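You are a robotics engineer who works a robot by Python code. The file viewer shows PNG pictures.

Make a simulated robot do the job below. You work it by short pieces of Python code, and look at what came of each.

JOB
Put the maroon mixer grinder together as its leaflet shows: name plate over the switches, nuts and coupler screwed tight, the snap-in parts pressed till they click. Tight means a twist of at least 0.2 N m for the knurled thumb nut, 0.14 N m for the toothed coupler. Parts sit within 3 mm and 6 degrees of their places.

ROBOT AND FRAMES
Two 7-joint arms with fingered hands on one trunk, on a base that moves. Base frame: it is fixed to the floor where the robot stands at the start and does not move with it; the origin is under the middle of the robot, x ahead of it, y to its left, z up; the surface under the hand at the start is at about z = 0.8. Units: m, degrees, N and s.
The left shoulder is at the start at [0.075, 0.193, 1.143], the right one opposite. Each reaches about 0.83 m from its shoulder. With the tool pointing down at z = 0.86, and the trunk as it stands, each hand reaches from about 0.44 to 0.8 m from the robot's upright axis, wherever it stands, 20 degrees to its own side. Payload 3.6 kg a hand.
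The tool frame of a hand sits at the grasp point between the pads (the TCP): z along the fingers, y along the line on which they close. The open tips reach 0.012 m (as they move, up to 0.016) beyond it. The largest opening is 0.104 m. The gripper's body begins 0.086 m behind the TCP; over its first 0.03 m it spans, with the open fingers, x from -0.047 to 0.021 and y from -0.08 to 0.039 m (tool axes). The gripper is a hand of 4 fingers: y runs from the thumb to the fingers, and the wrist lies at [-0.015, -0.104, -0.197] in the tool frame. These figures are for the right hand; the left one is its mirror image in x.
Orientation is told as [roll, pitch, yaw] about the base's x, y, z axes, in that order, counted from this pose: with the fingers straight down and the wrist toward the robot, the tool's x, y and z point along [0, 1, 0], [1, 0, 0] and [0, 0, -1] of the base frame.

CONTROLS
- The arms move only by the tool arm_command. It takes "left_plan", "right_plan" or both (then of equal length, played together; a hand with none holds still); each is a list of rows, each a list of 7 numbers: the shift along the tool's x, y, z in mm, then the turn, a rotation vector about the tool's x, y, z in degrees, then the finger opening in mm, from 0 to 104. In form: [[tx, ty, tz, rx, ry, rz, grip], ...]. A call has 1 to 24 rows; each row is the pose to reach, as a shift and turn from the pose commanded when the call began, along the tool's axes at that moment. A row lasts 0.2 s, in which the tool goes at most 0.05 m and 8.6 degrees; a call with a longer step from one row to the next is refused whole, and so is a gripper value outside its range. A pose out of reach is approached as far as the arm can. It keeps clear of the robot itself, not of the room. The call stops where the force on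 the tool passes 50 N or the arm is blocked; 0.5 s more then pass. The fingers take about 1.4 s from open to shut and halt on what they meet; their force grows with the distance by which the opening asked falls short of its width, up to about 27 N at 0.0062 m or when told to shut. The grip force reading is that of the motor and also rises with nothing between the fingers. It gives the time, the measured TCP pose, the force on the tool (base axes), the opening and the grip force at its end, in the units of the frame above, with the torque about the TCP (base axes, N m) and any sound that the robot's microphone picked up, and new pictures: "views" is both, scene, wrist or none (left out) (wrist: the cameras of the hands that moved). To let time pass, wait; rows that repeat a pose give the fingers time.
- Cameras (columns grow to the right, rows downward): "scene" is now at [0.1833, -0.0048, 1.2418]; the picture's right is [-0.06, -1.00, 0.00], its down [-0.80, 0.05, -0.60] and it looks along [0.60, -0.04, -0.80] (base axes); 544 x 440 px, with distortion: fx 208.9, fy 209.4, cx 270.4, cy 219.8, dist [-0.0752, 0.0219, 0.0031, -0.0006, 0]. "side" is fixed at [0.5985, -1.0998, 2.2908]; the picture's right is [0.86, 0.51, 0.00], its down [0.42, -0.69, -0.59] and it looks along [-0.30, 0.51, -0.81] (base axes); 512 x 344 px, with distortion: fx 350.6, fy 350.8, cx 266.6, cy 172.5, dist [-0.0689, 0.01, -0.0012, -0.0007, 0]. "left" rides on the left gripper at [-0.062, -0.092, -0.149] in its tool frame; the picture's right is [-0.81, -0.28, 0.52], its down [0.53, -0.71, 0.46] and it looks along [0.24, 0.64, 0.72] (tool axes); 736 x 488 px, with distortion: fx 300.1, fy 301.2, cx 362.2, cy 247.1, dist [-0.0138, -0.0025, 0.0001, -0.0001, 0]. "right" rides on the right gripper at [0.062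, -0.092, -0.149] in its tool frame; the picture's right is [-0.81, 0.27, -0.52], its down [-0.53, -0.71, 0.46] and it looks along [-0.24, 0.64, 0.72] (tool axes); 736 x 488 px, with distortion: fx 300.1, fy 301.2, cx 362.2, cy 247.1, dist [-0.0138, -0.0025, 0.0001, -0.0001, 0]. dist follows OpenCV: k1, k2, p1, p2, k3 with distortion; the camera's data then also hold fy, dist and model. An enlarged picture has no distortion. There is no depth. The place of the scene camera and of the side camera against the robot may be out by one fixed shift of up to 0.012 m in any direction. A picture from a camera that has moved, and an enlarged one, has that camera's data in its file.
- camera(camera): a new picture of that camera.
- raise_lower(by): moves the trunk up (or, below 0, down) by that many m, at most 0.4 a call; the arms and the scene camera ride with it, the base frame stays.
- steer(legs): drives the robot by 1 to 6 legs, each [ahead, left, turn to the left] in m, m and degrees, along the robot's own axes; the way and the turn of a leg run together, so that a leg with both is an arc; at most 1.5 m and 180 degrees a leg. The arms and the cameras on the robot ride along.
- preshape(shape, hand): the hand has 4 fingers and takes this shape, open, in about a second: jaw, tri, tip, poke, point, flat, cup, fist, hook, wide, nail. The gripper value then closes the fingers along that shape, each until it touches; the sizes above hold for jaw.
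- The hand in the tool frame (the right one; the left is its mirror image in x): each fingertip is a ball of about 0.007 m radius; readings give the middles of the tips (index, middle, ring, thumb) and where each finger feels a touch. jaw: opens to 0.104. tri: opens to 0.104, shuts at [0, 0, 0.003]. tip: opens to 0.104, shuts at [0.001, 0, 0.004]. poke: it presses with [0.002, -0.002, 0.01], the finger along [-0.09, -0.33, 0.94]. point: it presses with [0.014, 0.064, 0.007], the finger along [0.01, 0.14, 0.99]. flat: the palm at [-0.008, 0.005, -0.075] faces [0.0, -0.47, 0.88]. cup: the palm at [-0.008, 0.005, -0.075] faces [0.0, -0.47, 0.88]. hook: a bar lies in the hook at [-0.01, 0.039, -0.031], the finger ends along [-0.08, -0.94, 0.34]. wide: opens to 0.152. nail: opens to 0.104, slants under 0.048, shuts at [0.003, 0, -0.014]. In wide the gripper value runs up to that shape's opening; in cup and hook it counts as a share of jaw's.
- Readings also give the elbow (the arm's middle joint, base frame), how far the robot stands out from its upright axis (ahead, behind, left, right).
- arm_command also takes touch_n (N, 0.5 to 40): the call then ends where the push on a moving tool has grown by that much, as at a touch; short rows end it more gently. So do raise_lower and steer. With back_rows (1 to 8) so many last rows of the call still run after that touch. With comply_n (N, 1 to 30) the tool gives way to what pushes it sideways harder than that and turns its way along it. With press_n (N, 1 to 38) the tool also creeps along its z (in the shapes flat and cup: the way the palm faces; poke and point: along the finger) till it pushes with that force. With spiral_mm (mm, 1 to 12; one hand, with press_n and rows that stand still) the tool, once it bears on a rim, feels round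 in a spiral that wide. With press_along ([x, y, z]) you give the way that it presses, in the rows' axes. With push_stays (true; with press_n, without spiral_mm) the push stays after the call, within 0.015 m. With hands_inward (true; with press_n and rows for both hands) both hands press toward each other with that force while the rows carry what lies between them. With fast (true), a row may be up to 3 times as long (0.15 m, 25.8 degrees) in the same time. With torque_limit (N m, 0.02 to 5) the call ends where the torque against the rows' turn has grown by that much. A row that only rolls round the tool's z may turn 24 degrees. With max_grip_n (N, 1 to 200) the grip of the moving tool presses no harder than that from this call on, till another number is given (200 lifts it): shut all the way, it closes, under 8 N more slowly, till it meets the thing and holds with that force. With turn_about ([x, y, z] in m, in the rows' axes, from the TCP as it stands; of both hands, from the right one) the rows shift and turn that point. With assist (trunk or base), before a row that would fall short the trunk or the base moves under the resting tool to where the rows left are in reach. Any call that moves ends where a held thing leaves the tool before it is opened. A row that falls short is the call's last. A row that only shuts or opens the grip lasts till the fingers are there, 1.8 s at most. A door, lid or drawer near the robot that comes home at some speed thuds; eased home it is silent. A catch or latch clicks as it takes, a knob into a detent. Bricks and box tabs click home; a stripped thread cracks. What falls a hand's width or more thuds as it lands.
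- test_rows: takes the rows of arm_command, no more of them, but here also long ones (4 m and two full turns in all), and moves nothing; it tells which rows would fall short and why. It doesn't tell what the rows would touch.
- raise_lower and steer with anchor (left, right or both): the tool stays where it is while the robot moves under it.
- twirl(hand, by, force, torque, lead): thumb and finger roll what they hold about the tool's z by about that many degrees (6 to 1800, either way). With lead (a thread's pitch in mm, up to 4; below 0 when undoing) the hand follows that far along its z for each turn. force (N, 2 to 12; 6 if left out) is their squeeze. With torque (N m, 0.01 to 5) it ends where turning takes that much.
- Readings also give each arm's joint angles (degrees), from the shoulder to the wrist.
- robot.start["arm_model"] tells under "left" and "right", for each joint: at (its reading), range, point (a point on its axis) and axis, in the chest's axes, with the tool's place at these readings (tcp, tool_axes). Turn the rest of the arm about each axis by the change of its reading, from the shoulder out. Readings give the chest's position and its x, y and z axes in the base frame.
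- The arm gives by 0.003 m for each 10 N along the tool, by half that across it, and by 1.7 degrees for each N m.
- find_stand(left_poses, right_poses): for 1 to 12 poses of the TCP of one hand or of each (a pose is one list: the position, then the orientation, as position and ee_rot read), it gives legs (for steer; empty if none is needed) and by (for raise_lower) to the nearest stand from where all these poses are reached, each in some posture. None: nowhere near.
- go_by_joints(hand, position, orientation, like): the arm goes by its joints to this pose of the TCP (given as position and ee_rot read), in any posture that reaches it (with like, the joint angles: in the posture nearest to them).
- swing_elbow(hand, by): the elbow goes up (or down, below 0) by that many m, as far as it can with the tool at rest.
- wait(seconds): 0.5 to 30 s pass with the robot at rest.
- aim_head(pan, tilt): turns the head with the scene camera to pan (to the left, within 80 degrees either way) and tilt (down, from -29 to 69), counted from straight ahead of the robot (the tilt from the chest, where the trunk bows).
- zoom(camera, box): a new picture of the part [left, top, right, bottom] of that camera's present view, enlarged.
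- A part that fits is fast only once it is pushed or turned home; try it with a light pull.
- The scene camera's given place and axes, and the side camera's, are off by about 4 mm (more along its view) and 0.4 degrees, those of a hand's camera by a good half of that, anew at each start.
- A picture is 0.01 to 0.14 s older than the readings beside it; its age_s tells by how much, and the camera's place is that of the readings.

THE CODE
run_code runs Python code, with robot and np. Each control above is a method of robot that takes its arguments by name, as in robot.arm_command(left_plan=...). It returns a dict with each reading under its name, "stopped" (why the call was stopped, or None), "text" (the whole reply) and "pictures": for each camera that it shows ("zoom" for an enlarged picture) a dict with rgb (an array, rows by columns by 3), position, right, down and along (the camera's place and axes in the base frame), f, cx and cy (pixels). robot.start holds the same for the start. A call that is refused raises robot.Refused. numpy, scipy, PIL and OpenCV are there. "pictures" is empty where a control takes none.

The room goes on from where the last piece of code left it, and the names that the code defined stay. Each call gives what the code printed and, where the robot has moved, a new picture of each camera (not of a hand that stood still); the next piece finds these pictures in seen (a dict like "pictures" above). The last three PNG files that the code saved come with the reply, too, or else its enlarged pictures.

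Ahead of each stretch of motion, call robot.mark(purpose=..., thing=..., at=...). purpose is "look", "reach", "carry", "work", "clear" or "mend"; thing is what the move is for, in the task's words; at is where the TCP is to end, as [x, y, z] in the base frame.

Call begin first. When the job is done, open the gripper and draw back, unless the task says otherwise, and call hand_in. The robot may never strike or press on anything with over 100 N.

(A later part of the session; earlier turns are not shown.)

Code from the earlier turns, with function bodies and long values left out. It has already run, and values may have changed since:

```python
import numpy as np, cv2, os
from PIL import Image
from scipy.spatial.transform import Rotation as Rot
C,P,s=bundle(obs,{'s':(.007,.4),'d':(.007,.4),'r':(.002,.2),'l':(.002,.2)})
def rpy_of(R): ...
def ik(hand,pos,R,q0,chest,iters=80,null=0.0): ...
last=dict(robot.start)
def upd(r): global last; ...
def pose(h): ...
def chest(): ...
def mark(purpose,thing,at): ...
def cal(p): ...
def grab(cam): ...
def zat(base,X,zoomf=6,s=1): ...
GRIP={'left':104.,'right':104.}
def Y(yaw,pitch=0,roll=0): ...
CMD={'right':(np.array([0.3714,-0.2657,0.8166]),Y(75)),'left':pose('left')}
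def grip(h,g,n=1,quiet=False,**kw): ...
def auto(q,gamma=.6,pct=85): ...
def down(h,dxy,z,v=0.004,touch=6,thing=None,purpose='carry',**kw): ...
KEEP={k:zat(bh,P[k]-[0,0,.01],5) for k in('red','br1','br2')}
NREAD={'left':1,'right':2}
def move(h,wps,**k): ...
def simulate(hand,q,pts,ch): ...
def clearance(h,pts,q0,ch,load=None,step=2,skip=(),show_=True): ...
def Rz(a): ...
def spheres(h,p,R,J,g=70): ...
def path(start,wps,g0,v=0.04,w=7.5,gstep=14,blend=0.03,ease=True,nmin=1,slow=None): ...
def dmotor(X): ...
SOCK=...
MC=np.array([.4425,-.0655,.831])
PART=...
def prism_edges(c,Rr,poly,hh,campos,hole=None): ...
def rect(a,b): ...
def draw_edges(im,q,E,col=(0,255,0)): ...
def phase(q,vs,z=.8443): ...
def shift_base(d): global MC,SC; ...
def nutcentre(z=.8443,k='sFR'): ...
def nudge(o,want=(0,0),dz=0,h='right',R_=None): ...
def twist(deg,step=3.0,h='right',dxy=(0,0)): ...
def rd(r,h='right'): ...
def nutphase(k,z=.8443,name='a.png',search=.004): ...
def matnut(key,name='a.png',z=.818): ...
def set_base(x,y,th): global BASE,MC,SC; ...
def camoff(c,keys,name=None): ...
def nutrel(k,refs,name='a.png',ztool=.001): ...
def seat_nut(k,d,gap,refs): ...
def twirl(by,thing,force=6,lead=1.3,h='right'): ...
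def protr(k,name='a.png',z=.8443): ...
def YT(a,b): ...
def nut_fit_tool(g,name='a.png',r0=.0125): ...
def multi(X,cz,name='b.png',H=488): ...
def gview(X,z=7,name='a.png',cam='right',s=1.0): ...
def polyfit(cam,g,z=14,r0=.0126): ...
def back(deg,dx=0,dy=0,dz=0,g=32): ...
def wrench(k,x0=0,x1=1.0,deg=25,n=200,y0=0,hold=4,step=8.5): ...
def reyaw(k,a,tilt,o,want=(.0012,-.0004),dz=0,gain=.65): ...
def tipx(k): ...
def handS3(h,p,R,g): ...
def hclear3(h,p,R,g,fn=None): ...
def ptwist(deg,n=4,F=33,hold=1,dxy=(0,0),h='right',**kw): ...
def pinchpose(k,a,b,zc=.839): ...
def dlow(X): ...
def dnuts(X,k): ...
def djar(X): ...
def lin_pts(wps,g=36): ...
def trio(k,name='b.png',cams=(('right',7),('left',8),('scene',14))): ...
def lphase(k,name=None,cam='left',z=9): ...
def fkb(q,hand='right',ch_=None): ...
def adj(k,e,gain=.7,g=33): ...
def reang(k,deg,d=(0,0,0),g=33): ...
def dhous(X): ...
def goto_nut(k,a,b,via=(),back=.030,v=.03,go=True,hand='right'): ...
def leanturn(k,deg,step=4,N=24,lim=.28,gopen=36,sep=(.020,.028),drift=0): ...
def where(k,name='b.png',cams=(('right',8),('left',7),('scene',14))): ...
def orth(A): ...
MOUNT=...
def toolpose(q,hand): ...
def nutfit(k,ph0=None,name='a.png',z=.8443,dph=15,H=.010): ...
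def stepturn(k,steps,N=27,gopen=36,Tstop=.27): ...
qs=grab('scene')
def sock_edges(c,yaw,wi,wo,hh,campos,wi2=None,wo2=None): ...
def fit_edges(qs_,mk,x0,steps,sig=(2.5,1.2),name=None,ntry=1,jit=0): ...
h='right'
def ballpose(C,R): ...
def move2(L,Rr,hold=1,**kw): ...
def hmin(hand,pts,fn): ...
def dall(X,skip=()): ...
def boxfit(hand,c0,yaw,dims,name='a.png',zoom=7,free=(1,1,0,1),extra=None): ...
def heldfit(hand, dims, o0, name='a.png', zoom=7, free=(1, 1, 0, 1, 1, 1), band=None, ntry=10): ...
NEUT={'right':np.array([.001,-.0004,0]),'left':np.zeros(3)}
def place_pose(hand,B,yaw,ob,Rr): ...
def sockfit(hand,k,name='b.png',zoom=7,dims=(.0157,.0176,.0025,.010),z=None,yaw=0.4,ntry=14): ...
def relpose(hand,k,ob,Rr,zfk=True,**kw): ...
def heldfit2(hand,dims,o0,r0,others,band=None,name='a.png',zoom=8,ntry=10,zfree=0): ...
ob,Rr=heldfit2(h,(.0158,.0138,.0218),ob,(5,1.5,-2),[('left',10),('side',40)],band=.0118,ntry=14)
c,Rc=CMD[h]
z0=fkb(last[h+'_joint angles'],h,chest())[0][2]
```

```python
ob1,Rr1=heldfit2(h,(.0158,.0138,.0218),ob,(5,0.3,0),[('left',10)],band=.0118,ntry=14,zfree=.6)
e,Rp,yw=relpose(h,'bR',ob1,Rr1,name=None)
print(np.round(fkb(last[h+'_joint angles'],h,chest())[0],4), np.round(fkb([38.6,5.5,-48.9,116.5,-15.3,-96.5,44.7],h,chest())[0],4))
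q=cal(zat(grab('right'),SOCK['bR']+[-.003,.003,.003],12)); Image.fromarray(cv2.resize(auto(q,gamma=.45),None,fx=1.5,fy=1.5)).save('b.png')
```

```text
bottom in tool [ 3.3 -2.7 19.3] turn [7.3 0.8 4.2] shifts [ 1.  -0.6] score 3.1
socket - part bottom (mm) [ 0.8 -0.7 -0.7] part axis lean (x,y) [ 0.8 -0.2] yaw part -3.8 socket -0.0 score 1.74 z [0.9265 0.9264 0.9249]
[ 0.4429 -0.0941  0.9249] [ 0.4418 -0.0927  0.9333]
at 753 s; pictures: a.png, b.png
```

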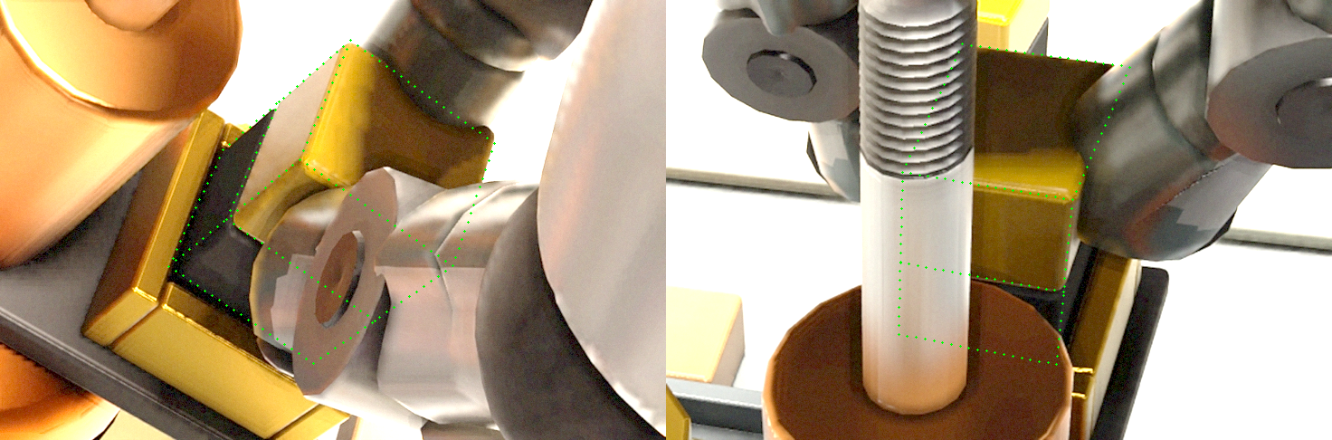

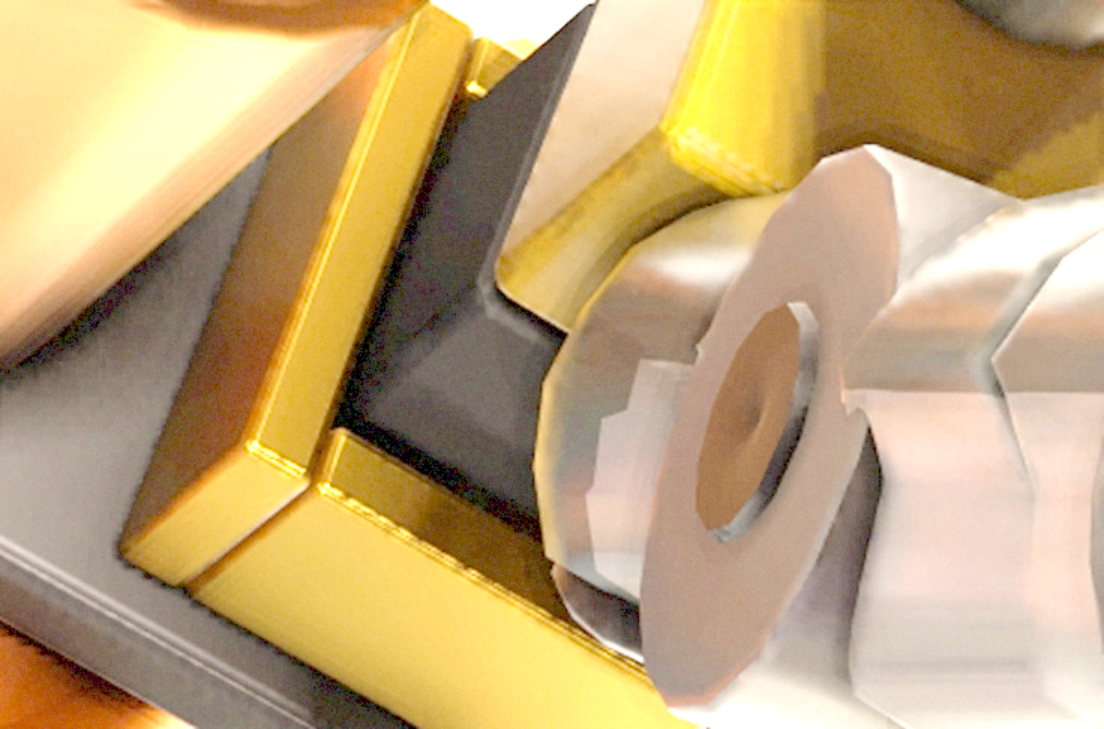

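```python
def FK(hand=None):
    hand=hand or h; return fkb(last[hand+'_joint angles'],hand,CH)[0]
CH=chest()
def vpress(F,dxy=(0,0),n=4,hold=2,g=None,**kw):
    p,R=pose(h); f0=FK(); d=R.T@np.array([dxy[0],dxy[1],0.]); g=GRIP[h] if g is None else g
    rows=[[*(d*(i+1)/n),0,0,0,g] for i in range(n)]; rows+=[rows[-1]]*hold
    r=upd(robot.arm_command(**{h+'_plan':rows},press_n=F,press_along=list(R.T@np.array([0,0,-1.])),**kw)); CMD[h]=pose(h); NREAD[h]=1; txt=r['text']
    print('t',r['time_s'],'stop',r['stopped'],'moved',np.round((FK()-f0)*1000,1),'fk',np.round(FK(),4),'F',r[h+'_wrist_force'],'w',r[h+'_width'],'tips',r[h+'_fingertips'][0],r[h+'_fingertips'][3],'|',' '.join(l for l in txt.split('\n') if l.startswith(('heard','the ','stopped',h+'_touch',h+'_mean'))))
    return r
mark('work','brush',pose(h)[0]-[0,0,.007])
r=vpress(5,(-.6,.8))
multi(SOCK['bR']+[0,0,.006],(('right',7),('left',10),('side',30)),'a.png',H=400)
```

```text
t 754.1 stop None moved [-0.5  0.8 -8.9] fk [ 0.4423 -0.0933  0.916 ] F [1.8, -0.9, 2.5] w 0.009 tips [0.0021, 0.0082, 0.0037] [0.0014, -0.0104, 0.002] | right_mean force: [1.97, -0.76, 1.62] right_touch: [[0.0021, 0.0074, 0.0035], -, -, [0.0017, -0.0064, 0.0029]]
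at 754 s; pictures: scene, right, side, a.png
```

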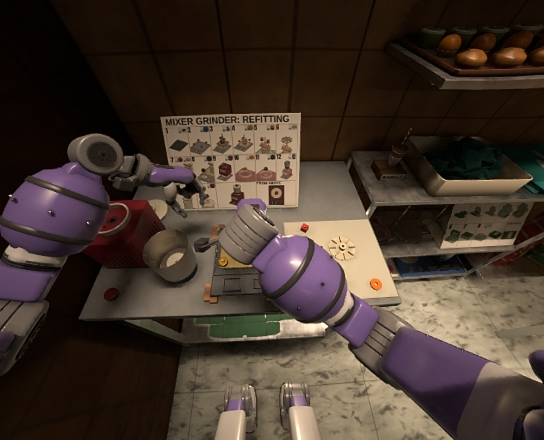

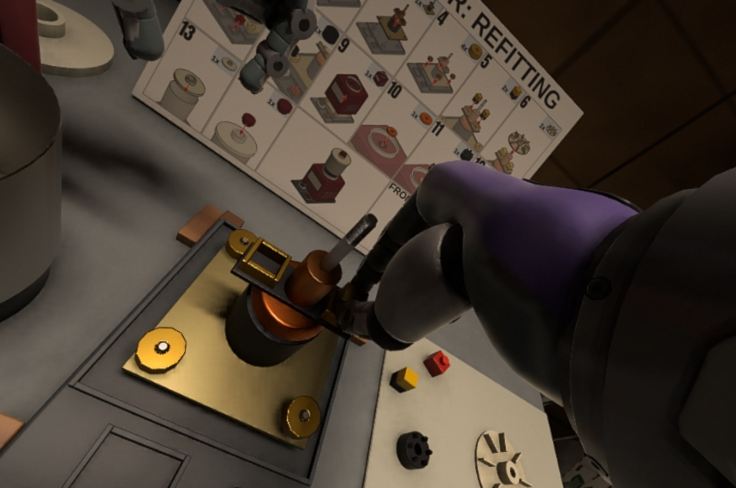

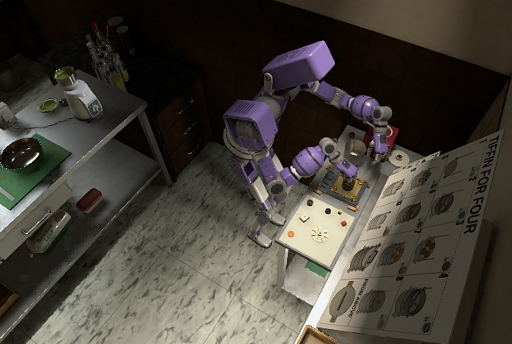

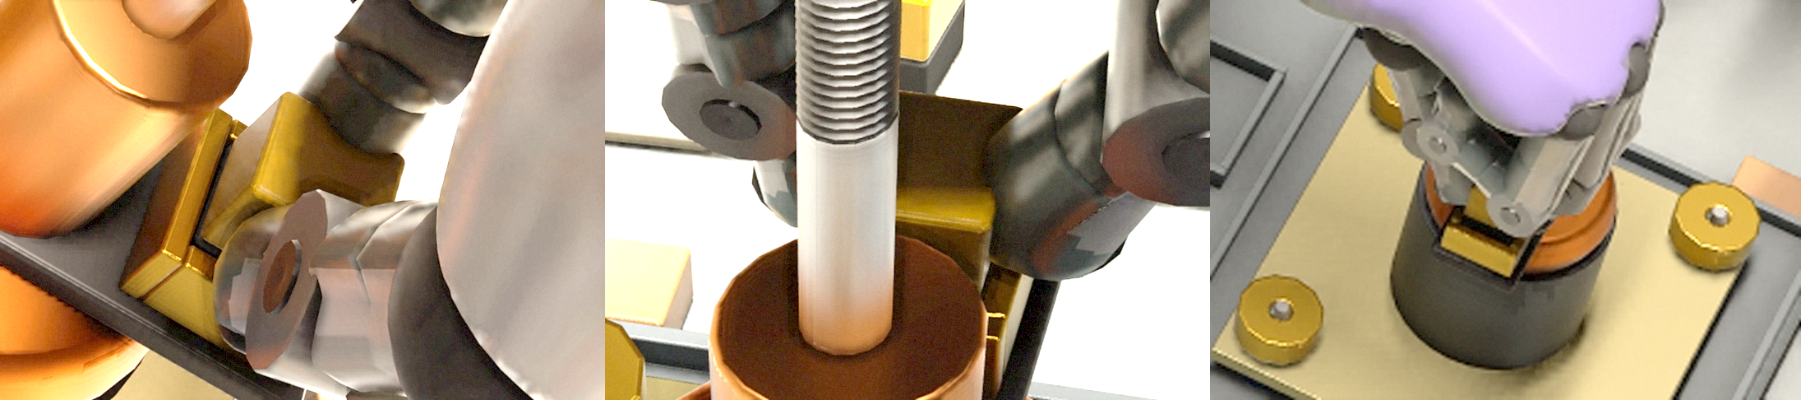

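```python
CMD[h]=(.5*FK()+.5*pose(h)[0],pose(h)[1]); c,Rc=CMD[h]
mark('work','brush',c+[0,0,.014])
r=grip(h,21,quiet=True)
r=move(h,[(c+[0,0,.0185],Rc,21)],v=.008,quiet=True)
r=grip(h,0,max_grip_n=12); print(np.round(FK(),4))
multi(SOCK['bR']+[0,0,.012],(('right',7),('left',10),('side',30)),'a.png',H=400)
```

```text
t=758.2 stop=None pos=[0.4407, -0.0922, 0.9342] rot=[-1.5, -8.1, 0.4] F=[0.7, 0.0, 0.9] T=[0.0, -0.02, 0.0] w=0.0 g=12.4
   q=[38.3, 5.1, -48.6, 116.5, -15.7, -96.5, 44.2] elbow=[0.1736, -0.3134, 0.9757]
   > right joints allow a turn about the tool's z of: [60.0, -250.0]
   tips [[0.0024, 0.0027, 0.0038], [-0.0082, -0.0041, -0.0494], [-0.0243, -0.0071, -0.0568], [-0.0001, -0.007, 0.0025]]
[ 0.4416 -0.0923  0.9338]
at 758 s; pictures: scene, right, side, a.png
```

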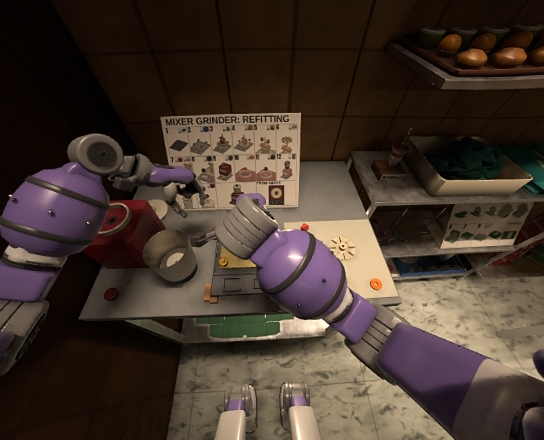

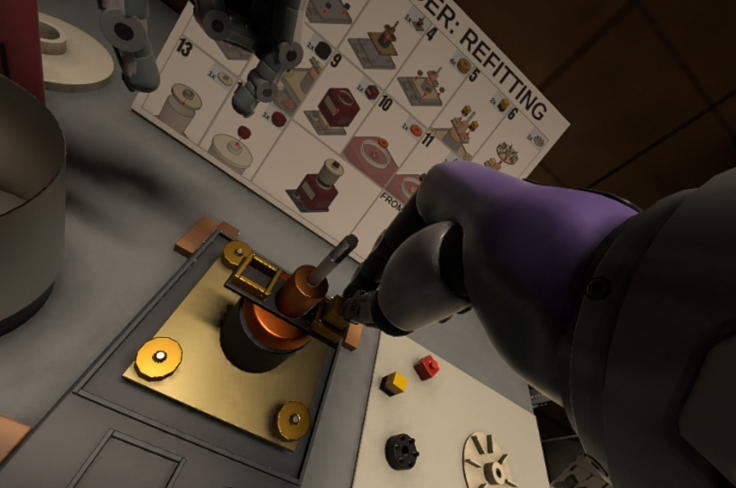

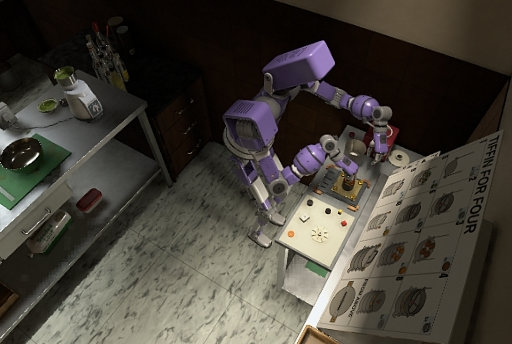

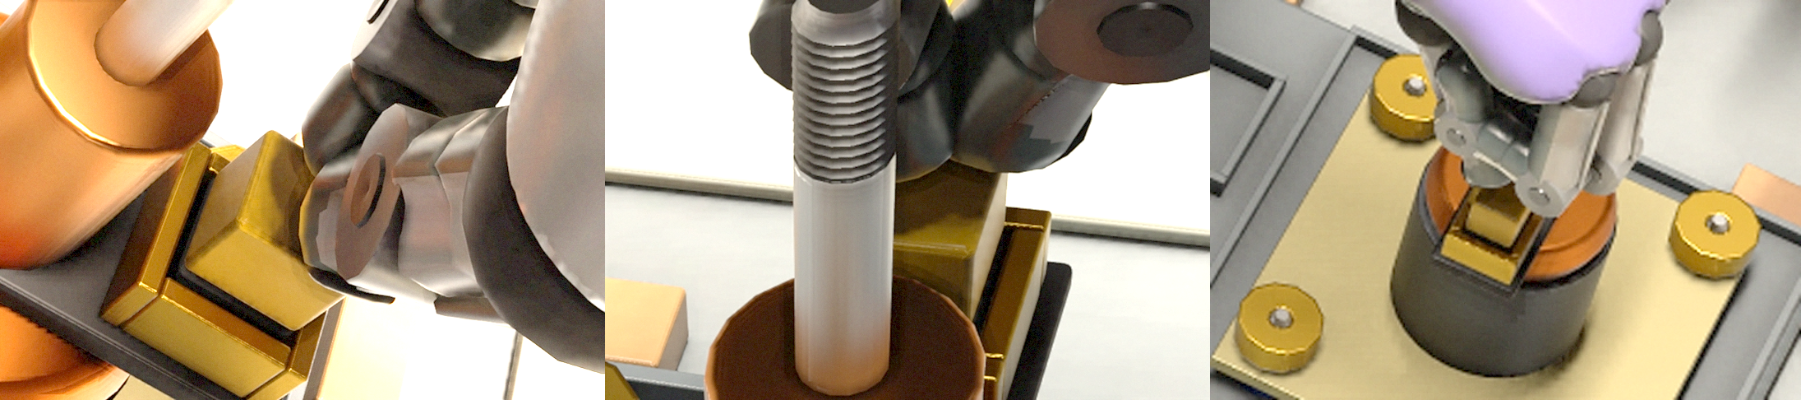

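```python
mark('work','brush',pose(h)[0]-[0,0,.006])
c,Rc=CMD[h]; r=move(h,[(c+[.0017,0,-.002],Rc,0)],v=.003,quiet=True)
r=vpress(16,n=4,hold=3)
print(r['text'][-600:])
multi(SOCK['bR']+[0,0,.008],(('right',7),('left',10),('side',30)),'a.png',H=400)
```

```text
t 761.0 stop None moved [ 0.6  1.4 -4.2] fk [ 0.4432 -0.091   0.9271] F [-4.3, -0.1, 16.2] w 0.0 tips [0.002, 0.0043, 0.0038] [-0.003, -0.0044, 0.003] | right_mean force: [-3.67, -0.68, 13.54] right_touch: [-, -, -, [-0.0023, -0.004, 0.0079]]
3, 0.0038], [-0.0077, -0.003, -0.0569], [-0.0247, -0.0048, -0.0635], [-0.003, -0.0044, 0.003]]
right_touch: [-, -, -, [-0.0023, -0.004, 0.0079]]
right_joint angles: [37.7, 5.3, -48.8, 115.6, -16.2, -94.8, 44.8]
right_elbow: [0.1698, -0.3148, 0.9719]
right joints allow a turn about the tool's z of: [60.0, -250.0]
trunk travel left (down, up): [-0.486, 0.051]
robot x, y, heading: [0.0048, -0.1145, -0.1]
stands out: [0.553, 0.26, 0.447, 0.273]
chest position: [0.0234, -0.1159, 1.268]
chest axes: [[0.9517, -0.0001, -0.307], [0.0001, 1.0, 0.0], [0.307, -0.0001, 0.9517]]
head pan, tilt: [-3.4, 53.0]
at 761 s; pictures: scene, right, side, a.png
```

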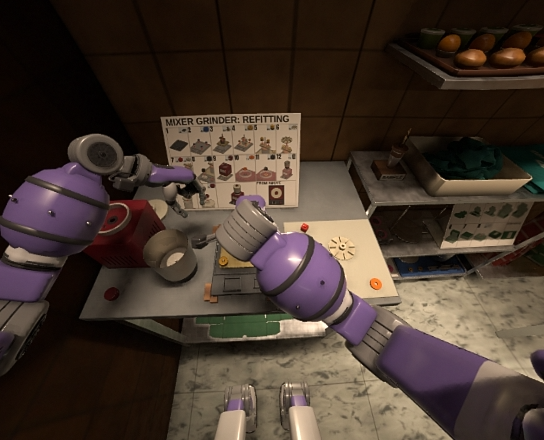

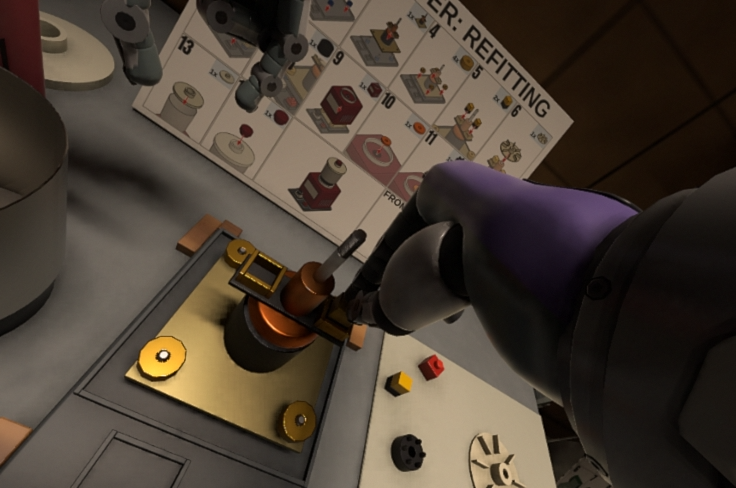

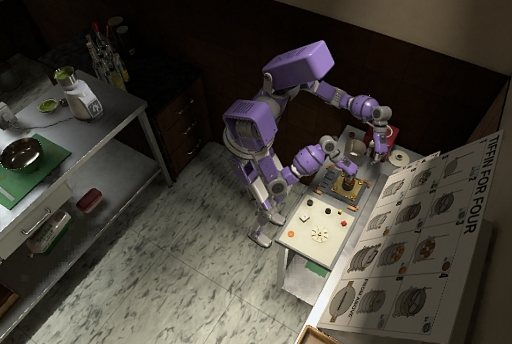

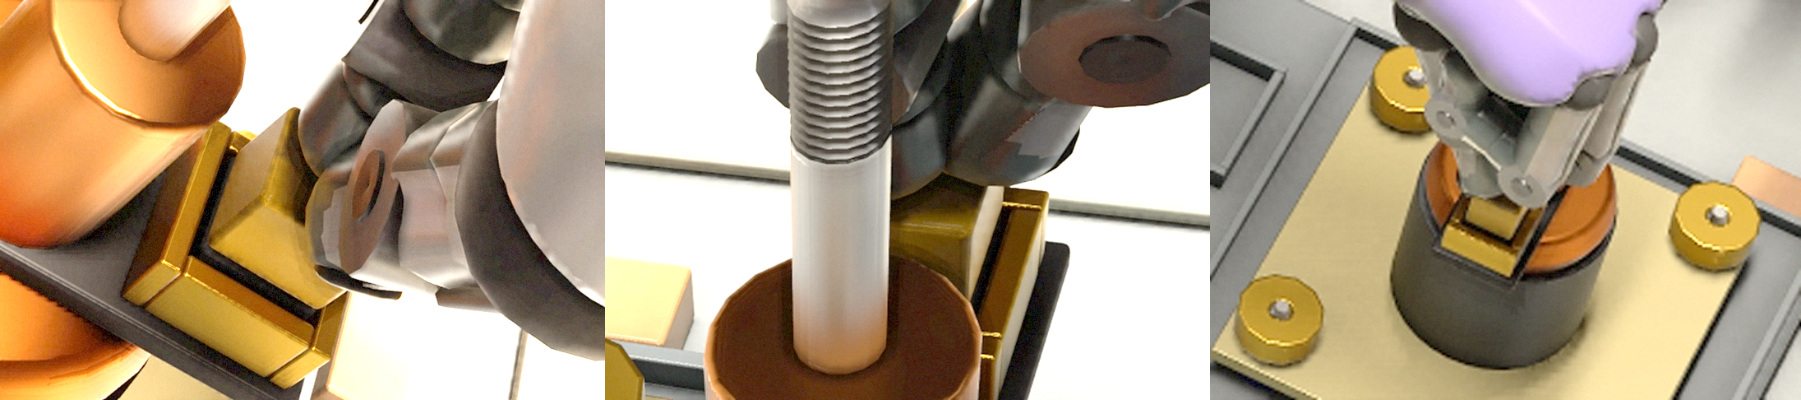

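```python
print(last.get('heard'))
def seatfit(k,dims,sd,views,band=None,name='a.png',h0=0,yaw=.4,ntry=10):
    # part in a socket: fit socket per view, then the part's offset (x,y,z of its top over the rim) in all views
    c0=SOCK[k]; a,b,w,hh=sd; qs_=[cal(zat(grab(c),c0+[0,0,dims[2]*.2],z)) for c,z in views]; offs=[]
    for q in qs_:
        x,s,_=fit_edges([q],lambda x,q:sock_edges(c0+(q['right']*x[0]+q['down']*x[1])/1000,yaw,a,a+2*w,hh,q['position'],b,b+2*w),[0,0],[1,1],sig=(6,3,1.5),ntry=ntry,jit=1.6); offs.append((q['right']*x[0]+q['down']*x[1])/1000)
    def mk(x,q):
        i=[j for j,a_ in enumerate(qs_) if a_ is q][0]; top=c0+offs[i]+x[:3]/1000
        return np.vstack([prism_edges(top,Rz(yaw+x[3]),rect(*dims[:2]),band or x[2]/1000,q['position']),sock_edges(c0+offs[i],yaw,a,a+2*w,hh,q['position'],b,b+2*w)])
    x,s,_=fit_edges(qs_,mk,[0,0,h0,0],[.4,.4,1,1],sig=(6,3,1.5),ntry=ntry,jit=1.3,name=name); print('part offset, top over rim, turn',np.round(x,2),'view shifts',[np.round(o*1000,1) for o in offs]); return x
BD=(.0138,.0158,.0218); BS=(.0157,.0176,.0025,.010)
x=seatfit('bR',BD,BS,(('right',8),),band=.0118,h0=13)
```

```text
snap
part offset, top over rim, turn [ 1.77 -1.21 10.93 -0.17] view shifts [array([-0.2, -0.5, -0.1])]
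at 761 s; pictures: a.png
```

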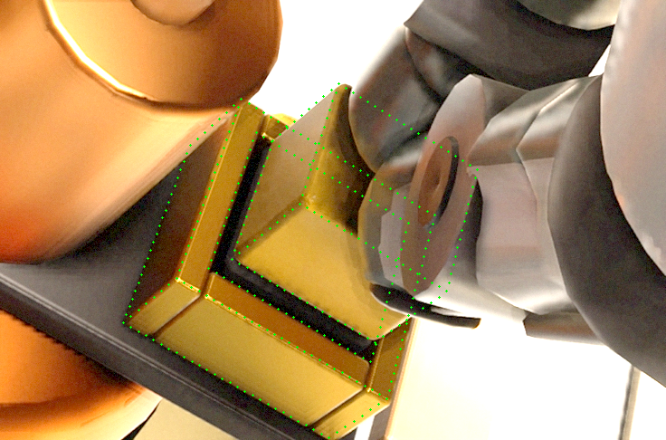

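```python
print('heard' in r, [l for l in r['text'].split('\n') if 'heard' in l or 'snap' in l])
_upd0=upd; SOUNDS=[]
def upd(r):
    if r.get('heard'): SOUNDS.append((r.get('time_s'),r['heard'])); print('*** HEARD',r['heard'],'at',r.get('time_s'))
    return _upd0(r)
q=cal(zat(grab('left'),SOCK['bR']+[0,0,.006],12)); im=auto(q)
x,s,_=fit_edges([q],lambda x,q:sock_edges(SOCK['bR']+(q['right']*x[0]+q['down']*x[1])/1000,.4,.0157,.0207,.01,q['position'],.0176,.0226)[[1,2,3,4,5]] if False else sock_edges(SOCK['bR']+(q['right']*x[0]+q['down']*x[1])/1000,.4,.0157,.0207,.01,q['position'],.0176,.0226),[2,-1],[1,1],sig=(6,3,1.5),ntry=14,jit=1.5); off=(q['right']*x[0]+q['down']*x[1])/1000; print(x)
draw_edges(im,q,sock_edges(SOCK['bR']+off,.4,.0157,.0207,.01,q['position'],.0176,.0226)); draw_edges(im,q,prism_edges(SOCK['bR']+off+[0,0,.012],Rz(.4),rect(.014,.016),.012,q['position']))
Image.fromarray(im).save('a.png')
```

```text
False []
[5.2412 1.1036]
at 761 s; pictures: a.png
```

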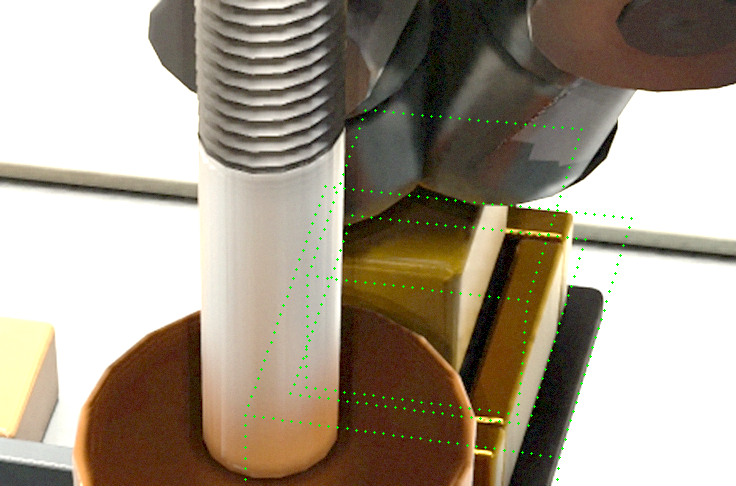

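```python
mark('work','brush',pose(h)[0]-[0,0,.002])
r=vpress(27,(-.8,-.3),n=3,hold=2)
x=seatfit('bR',BD,BS,(('right',8),),band=.0118,h0=13,name='b.png')
multi(SOCK['bR']+[0,0,.008],(('right',7),('left',10),('side',30)),'a.png',H=400)
```

```text
t 762.3 stop None moved [ 0.  -0.4 -0.6] fk [ 0.4432 -0.0914  0.9265] F [-4.6, 1.0, 27.1] w 0.0 tips [0.0028, 0.0027, 0.0044] [-0.0046, -0.0045, 0.0018] | right_mean force: [-4.52, -0.76, 27.59] right_touch: [-, -, -, [-0.0033, -0.004, 0.0081]]
part offset, top over rim, turn [ 1.6  -1.1  11.26 -0.28] view shifts [array([-0.7, -0. , -0.8])]
at 762 s; pictures: scene, side, b.png, a.png
```

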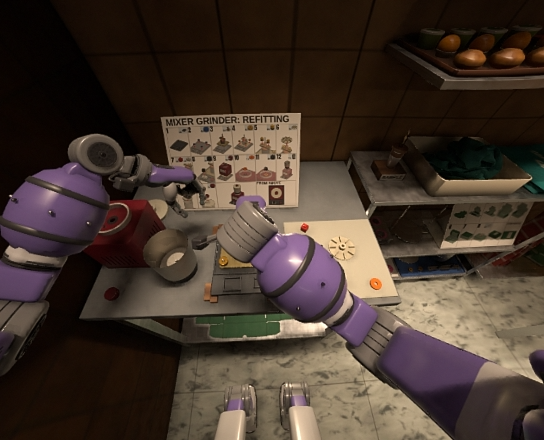

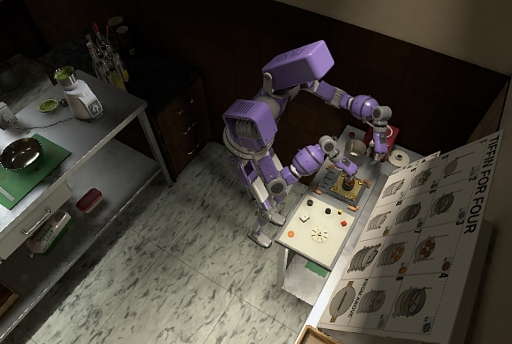

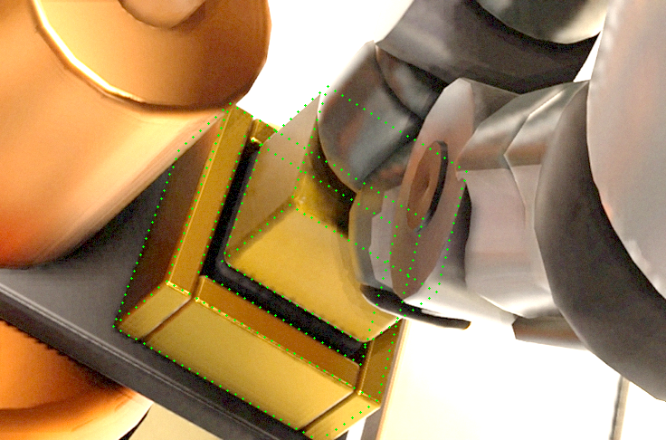

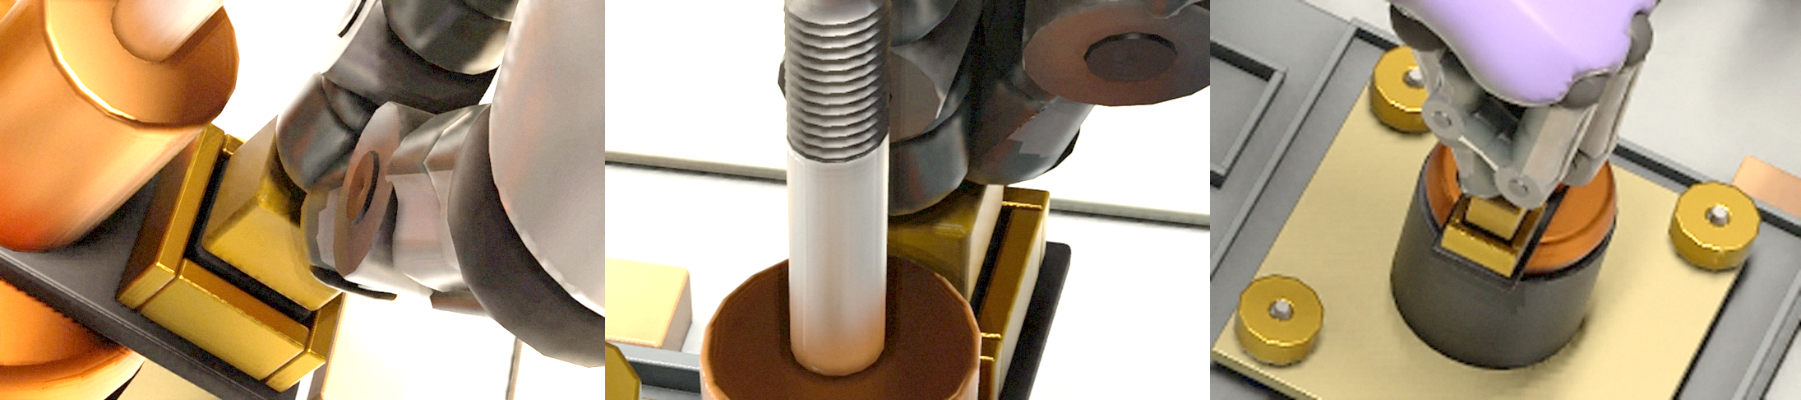

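```python
ql=grab('left'); qr=grab('right'); qd=grab('side')
ims=[auto(cal(zat(ql,P['fan'],9))),auto(cal(zat(qr,P['fan']+[0,.01,0],5))) if zat(qr,P['fan']+[0,.01,0],5) is not None else None, auto(cal(zat(qd,P['fan'],18)))]
Image.fromarray(np.hstack([cv2.resize(i,(int(i.shape[1]*440/i.shape[0]),440)) for i in ims if i is not None])).save('a.png')
qq=[cal(zat(qs,P['fan'],8))] if False else []
print([k for k in KEEP] if isinstance(KEEP,dict) else type(KEEP))
```

```text
['red', 'br1', 'br2', 'fan', 'jar2', 'cap2', 'mot2', 'red_r2', 'red_s2', 'br1_r2', 'br1_s2', 'br2_r2', 'br2_s2', 'shaft_s2', 'knob_s2']
at 762 s; pictures: a.png
```

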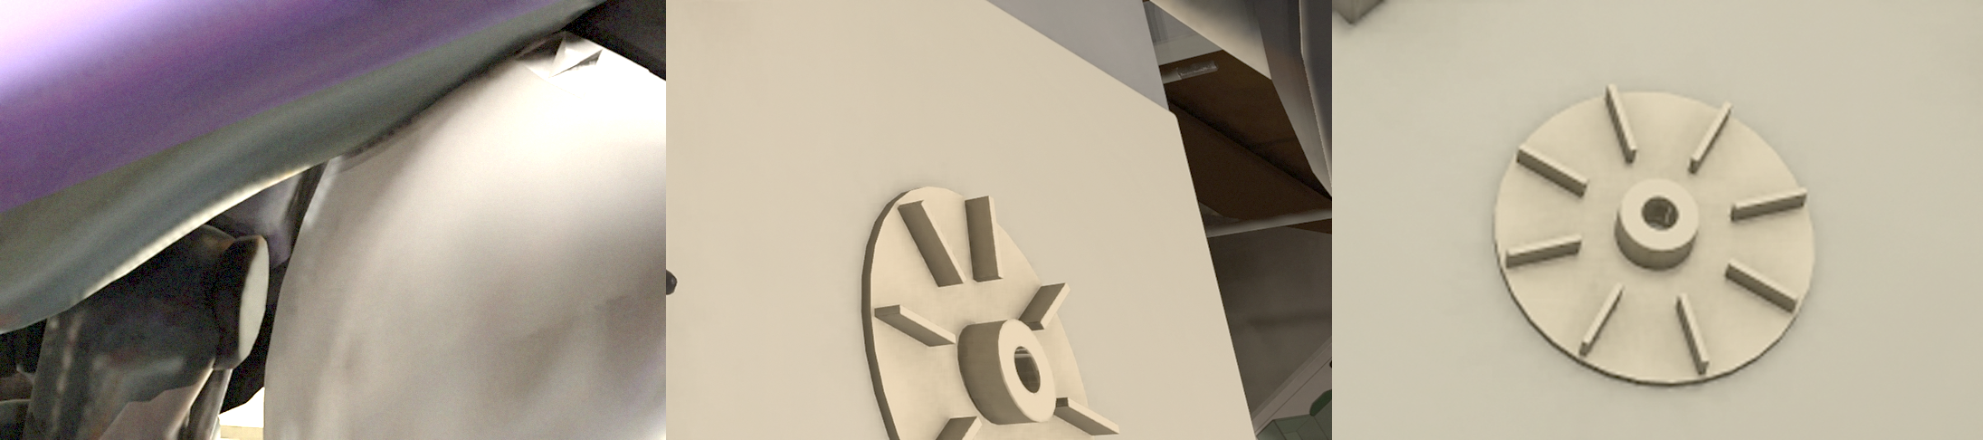

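```python
def circ_edges(c,r,n=20,R=np.eye(3)):
    a=np.linspace(0,2*np.pi,n+1); H=c+np.column_stack([r*np.cos(a),r*np.sin(a),0*a])@R.T; return np.stack([H[:-1],H[1:]],1)
def fan_edges(c,ph,campos,hd=.002,hb=.009,hh=.014,ri=.019,ro=.038,rh=.010,rd=.040,hole=.0045,R=np.eye(3),blades=True):
    up=R[:,2]; E=[circ_edges(c+up*hd,rd,28,R),circ_edges(c+up*hh,rh,14,R),circ_edges(c+up*hh,hole,10,R)]
    if blades:
        for i in range(8):
            Rb=R@Rz(ph+45*i); E.append(prism_edges(c+up*hb+Rb[:,0]*(ri+ro)/2,Rb,rect(ro-ri,.002),hb-hd,campos))
    return np.vstack(E)
c0=np.array([*P['fan'][:2],.8065]); qz=[cal(zat(qd,P['fan'],18)),cal(zat(qr,P['fan']+[0,.01,0],5))]
def mk(x,q):
    sh=(q['right']*x[10]+q['down']*x[11])/1000 if q is qz[1] else 0
    return fan_edges(c0+[x[0]/1000,x[1]/1000,0]+sh,x[2],q['position'],*(x[3:10]/1000))
bs=[fit_edges(qz[:1],mk,[0,0,ph,2,9,14,19,38,10,40,0,0],[2,2,3,0,0,0,0,0,0,0,0,0],sig=(6,3),ntry=3,jit=1) for ph in (0,15,30)]; x=max(bs,key=lambda a:a[1])[0]
x,s,_=fit_edges(qz,mk,x,[0,0,0,0,0,0,0,0,0,0,2,2],sig=(8,4),ntry=8,jit=1.5)
x,s,_=fit_edges(qz,mk,x,[.5,.5,.5,0,.7,.7,.5,.5,.3,.5,.5,.5],sig=(4,2,1.3),ntry=3,jit=1,name='a.png'); print(np.round(x,2),s); FAN=x.copy()
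ch=chest(); qR=np.array(last['right_joint angles'])
for a in (0,20,45,70,90):
    out=[]
    for p in ([*P['fan'][:2],.82],[*MC[:2],.995],[*MC[:2],.94]):
        q=qR
        for _ in range(1): q,e,m,J=ik('right',np.array(p),Y(a),q,ch,iters=80,null=3)
        out.append(f'q6 {q[5]:.0f} m{m:.0f} e{e*1000:.0f}')
    print(a,out)
```

```text
[ 0.18  0.94 -1.45  2.    9.76 13.88 20.2  39.02 10.08 40.18  2.51  1.3 ] 7.620510326095266
0 ['q6 -61 m32 e0', 'q6 -111 m4 e0', 'q6 -102 m13 e0']
20 ['q6 -49 m36 e0', 'q6 -101 m14 e0', 'q6 -93 m22 e0']
45 ['q6 -43 m45 e0', 'q6 -88 m27 e0', 'q6 -81 m34 e0']
70 ['q6 -56 m56 e0', 'q6 -80 m35 e0', 'q6 -74 m41 e0']
90 ['q6 -70 m45 e0', 'q6 -79 m36 e0', 'q6 -74 m41 e0']
at 762 s; pictures: a.png
```

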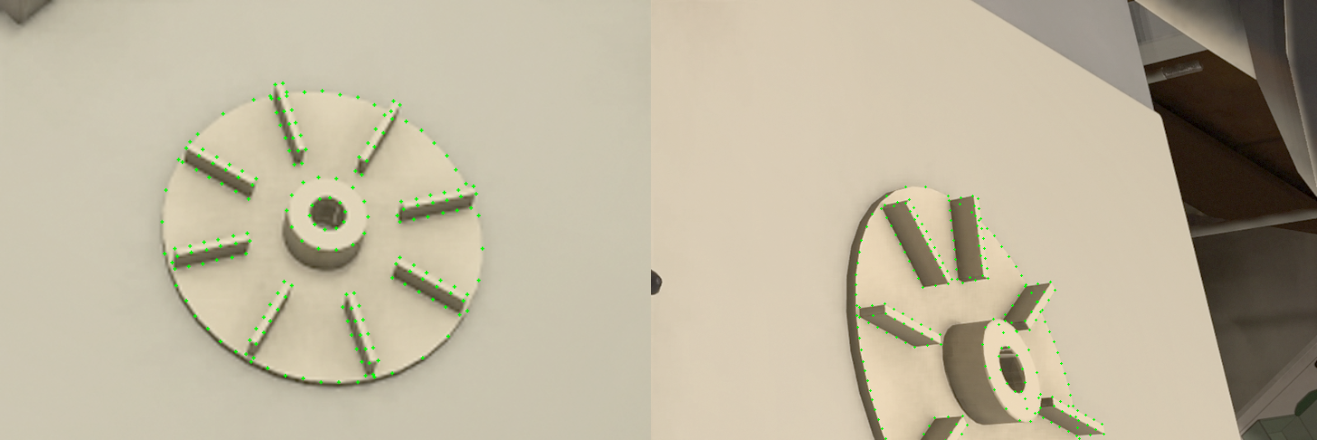

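```python
def YP(yaw,pitch=-4.5): return Y(yaw)@Rot.from_euler('x',pitch,degrees=True).as_matrix()
FANC=np.array([.4375,-.3619,.8065]); PART['fan']=(.04,.8205)
h='right'; p,R=pose(h)
mark('clear','brush',p+[0,0,.02])
up=R.T@np.array([0,0,1.]); r=upd(robot.arm_command(right_plan=[[*(up*9),0,0,0,0],[*(up*24),0,0,0,4]])); GRIP[h]=4; CMD[h]=pose(h); NREAD[h]=1; print(pose(h)[0])
Rf=YP(66); tf=ballpose(FANC+[0,0,.0112],Rf); c,Rc=CMD[h]
wps=[(c+[0,-.05,.012],Rc,14),(tf+[0,.03,.06],Rf,30),(tf+[0,0,.02],Rf,30)]; sl=[.7,1,.5]
pts=path(CMD[h],wps,4,v=.04,slow=sl,blend=.03); print(hmin(h,pts,dall)); _=clearance(h,pts,np.array(last[h+'_joint angles']),chest(),skip=('motor',),show_=False)
mark('reach','fan',tf+[0,0,.02]); r=move(h,wps,v=.04,slow=sl,blend=.03,hold=1)
h='left'; Rb=YP(-10.5); tb=ballpose([*P['br1'][:2],.8287-.0045],Rb); c,Rc=CMD[h]
WL=[(np.array([.495,-.02,.985]),YP(-25),34),(np.array([.49,-.13,.975]),Rb,30),(tb+[0,0,.05],Rb,28),(tb+[0,0,.018],Rb,27)]; sl=[1,1,1,.4]
pts=path(CMD[h],WL,GRIP[h],v=.04,slow=sl,blend=.04); print(hmin(h,pts,dall)); _=clearance(h,pts,np.array(last[h+'_joint angles']),chest(),show_=True,step=3)
def armS(hand,p,R,g,q=None):
    o=simulate(hand,np.array(last[hand+'_joint angles']) if q is None else q,[(p,R,g)],chest()); return spheres(hand,p,R,o[0][3],g)
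SR=armS('right',*pose('right'),30); o=simulate(h,np.array(last[h+'_joint angles']),pts,chest())
print('arm gap',min((round(1000*(np.linalg.norm(X-Y_)-r1-r2)),n1,n2) for (p_,R_,g_),oo in zip(pts,o) for n1,X,r1 in spheres(h,p_,R_,oo[3],g_) for n2,Y_,r2 in SR))
x=seatfit('bR',BD,BS,(('scene',18),('left',10)),band=.0118,h0=13,name='a.png')
```

```text
[ 0.4427 -0.0932  0.9375]
[(24, 'tip'), (38, 'tip'), (54, 'tip'), (67, 'tip'), (82, 'tip'), (81, 'tip'), (75, 'tip'), (63, 'tip'), (56, 'tip'), (53, 'tip'), (47, 'tip'), (40, 'tip'), (26, 'tip'), (14, 'tip'), (9, 'tip')]
  min: wall/cam@0 388, back/ringf@8 379, leaf/tip@8 172, housing/cam@0 274, jar/tip@0 156, table/pip@14 63, trunk/@0 99 | margin 17 err 0.1
t=766.6 stop=None pos=[0.4368, -0.3608, 0.8435] rot=[0.0, -4.7, 66.0] F=[0.5, 0.1, 0.1] T=[0.02, -0.02, -0.02] w=0.0299 g=0.1
   q=[34.3, 53.0, -29.4, 92.6, 88.9, -57.9, -58.6] elbow=[0.1248, -0.5484, 1.0794]
   > right joints allow a turn about the tool's z of: [200.0, -140.0]
   meas-cmd [-0.6  1.3  2.5]
[(43, 'tip'), (59, 'tip'), (68, 'tip'), (44, 'tip'), (18, 'tk'), (26, 'tk'), (52, 'tip'), (52, 'tip'), (65, 'ringt'), (39, 'tip'), (21, 'tip'), (10, 'tip'), (6, 'tip')]
0 [0.491 0.038 0.964] [ 48  36 -22 103  63 -80  -8] e0 m35 elb [0.2  0.25 1.05] jar/tip 45
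3 [ 0.494 -0.029  0.982] [ 48  28 -32 118  30 -84  21] e0 m26 elb [0.21 0.21 1.03] motor/tip 44
6 [ 0.488 -0.137  0.962] [ 51  10 -46 111   6 -93  39] e0 m22 elb [0.23 0.11 1.01] motor/tip 52
9 [ 0.473 -0.206  0.882] [ 46   2 -54  97  -5 -82  46] e0 m25 elb [0.21 0.07 0.99] motor/mcp 80
12 [ 0.471 -0.212  0.845] [ 44   2 -56  91  -7 -76  48] e0 m25 elb [0.2  0.06 0.99] motor/palm 64
  min: wall/elbow@0 55, back/mcp@0 318, leaf/tip@12 116, housing/fore@0 130, jar/tip@0 45, table/pip@12 68, motor/tip@4 18, trunk/@12 105 | margin 22 err 0.1
arm gap (96, 'mcp', 'pip')
part offset, top over rim, turn [-0.97  0.59 14.86 12.  ] view shifts [array([ 4. , -0.4,  3.1]), array([-4. , -0.4, -2.6])]
at 767 s; pictures: scene, right, side, a.png
```

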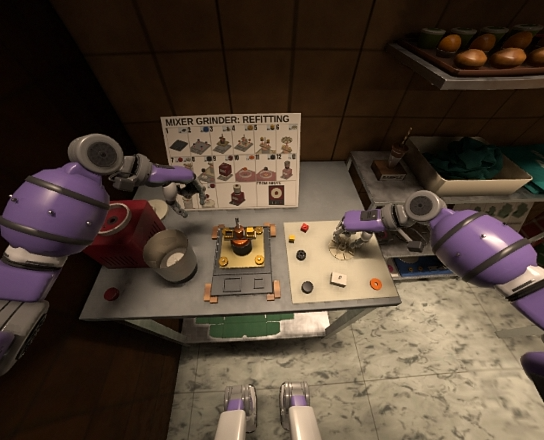

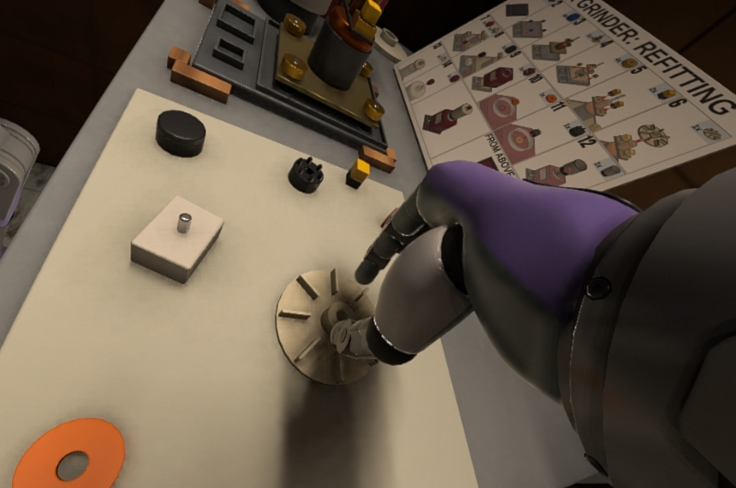

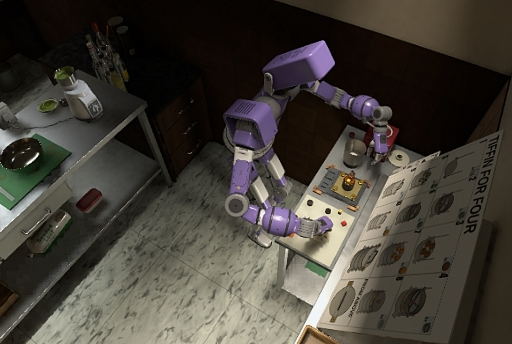

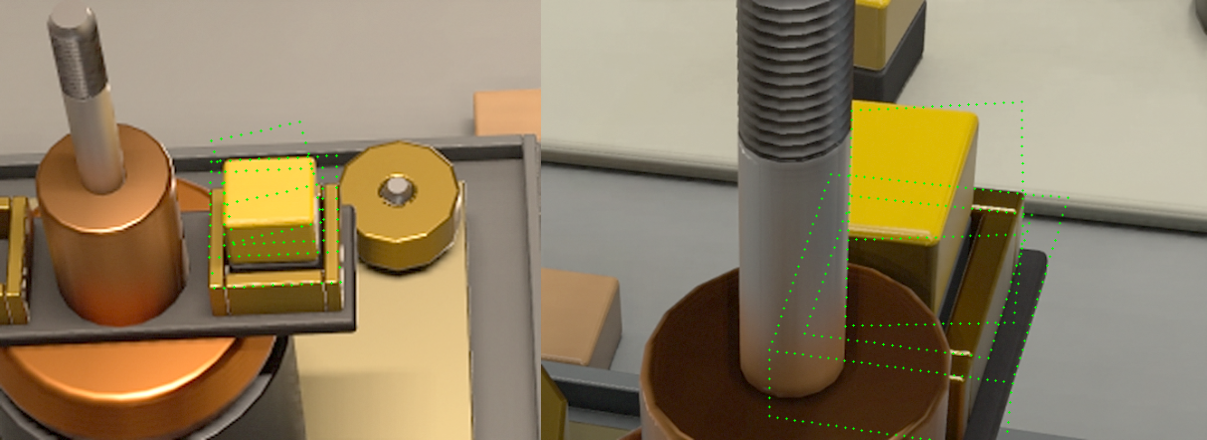

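```python
WL=[(np.array([.505,-.02,.985]),YP(-25),34),(np.array([.50,-.13,.975]),Rb,30),(tb+[0,0,.05],Rb,28),(tb+[0,0,.018],Rb,27)]
mark('reach','brush',tb+[0,0,.018]); r=move(h,WL,v=.04,slow=sl,blend=.04,hold=1)
def boxfit(hand,c0,yaw,dims,name='a.png',zoom=7,free=(1,1,0,1),band=None,ntry=12):
    q_=zat(grab(hand),c0-[0,0,dims[2]/2],zoom); q=cal(q_); p,R=toolpose(q_,hand)
    def mk(x,q):
        c=c0+x[:3]/1000; E=prism_edges(c,Rz(yaw+x[3]),rect(*dims[:2]),dims[2],q['position'])
        if band: E2=prism_edges(c,Rz(yaw+x[3]),rect(*dims[:2]),band,q['position']); E=np.vstack([E,E2[np.abs(E2[:,:,2].mean(1)-c[2]+band)<1e-5]])
        return E
    x,s,_=fit_edges([q],mk,[0,0,0,0],np.array([1,1,1,2.])*free,sig=(6,3,1.5),ntry=ntry,jit=1.5,name=name)
    c=c0+x[:3]/1000; return rel_report(hand,c,p,R,f'yaw {yaw+x[3]:.1f} rel {yaw+x[3]-rpy_of(R)[2]:.1f} score {s:.2f}'),yaw+x[3]-rpy_of(R)[2]
def rel_report(hand,c,p,R,txt=''):
    # c was fitted at a known height with the picture's pose p,R: slide it along the ray for the best height of the hand
    pf=FK(hand); zt=.5*pf[2]+.25*p[2]+.25*pose(hand)[0][2]; cam=p+R@MOUNT[hand][0]; v=c-cam; c2=c+v/v[2]*(p[2]-zt)
    e=c2-(p+R@(np.array([0,0,.0035])+NEUT[hand])); print('thing - pinch point (base, mm)',np.round(e*1000,1),'in tool',np.round(R.T@e*1000,1),txt,'z',np.round([p[2],pose(hand)[0][2],pf[2]],4)); return e
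e,dy=boxfit(h,np.array([*P['br1'][:2],.8287]),-10,(.0139,.0159,.0222),band=.012)
```

```text
t=769.6 stop=None pos=[0.473, -0.2134, 0.8466] rot=[0.1, -4.6, -10.7] F=[-0.2, 0.1, 0.5] T=[-0.01, -0.02, 0.0] w=0.0268 g=0.0
   q=[45.9, 2.5, -57.7, 91.1, -6.1, -76.2, 49.8] elbow=[0.2021, 0.067, 0.9937]
   > left joints allow a turn about the tool's z of: [130.0, -50.0]
   meas-cmd [ 1.8 -1.   1.1]
thing - pinch point (base, mm) [ -2.6   1.3 -13.8] in tool [ 0.8 -3.9 13.6] yaw -6.0 rel 4.6 score 2.34 z [0.8475 0.8466 0.845 ]
at 770 s; pictures: scene, left, side, a.png
```

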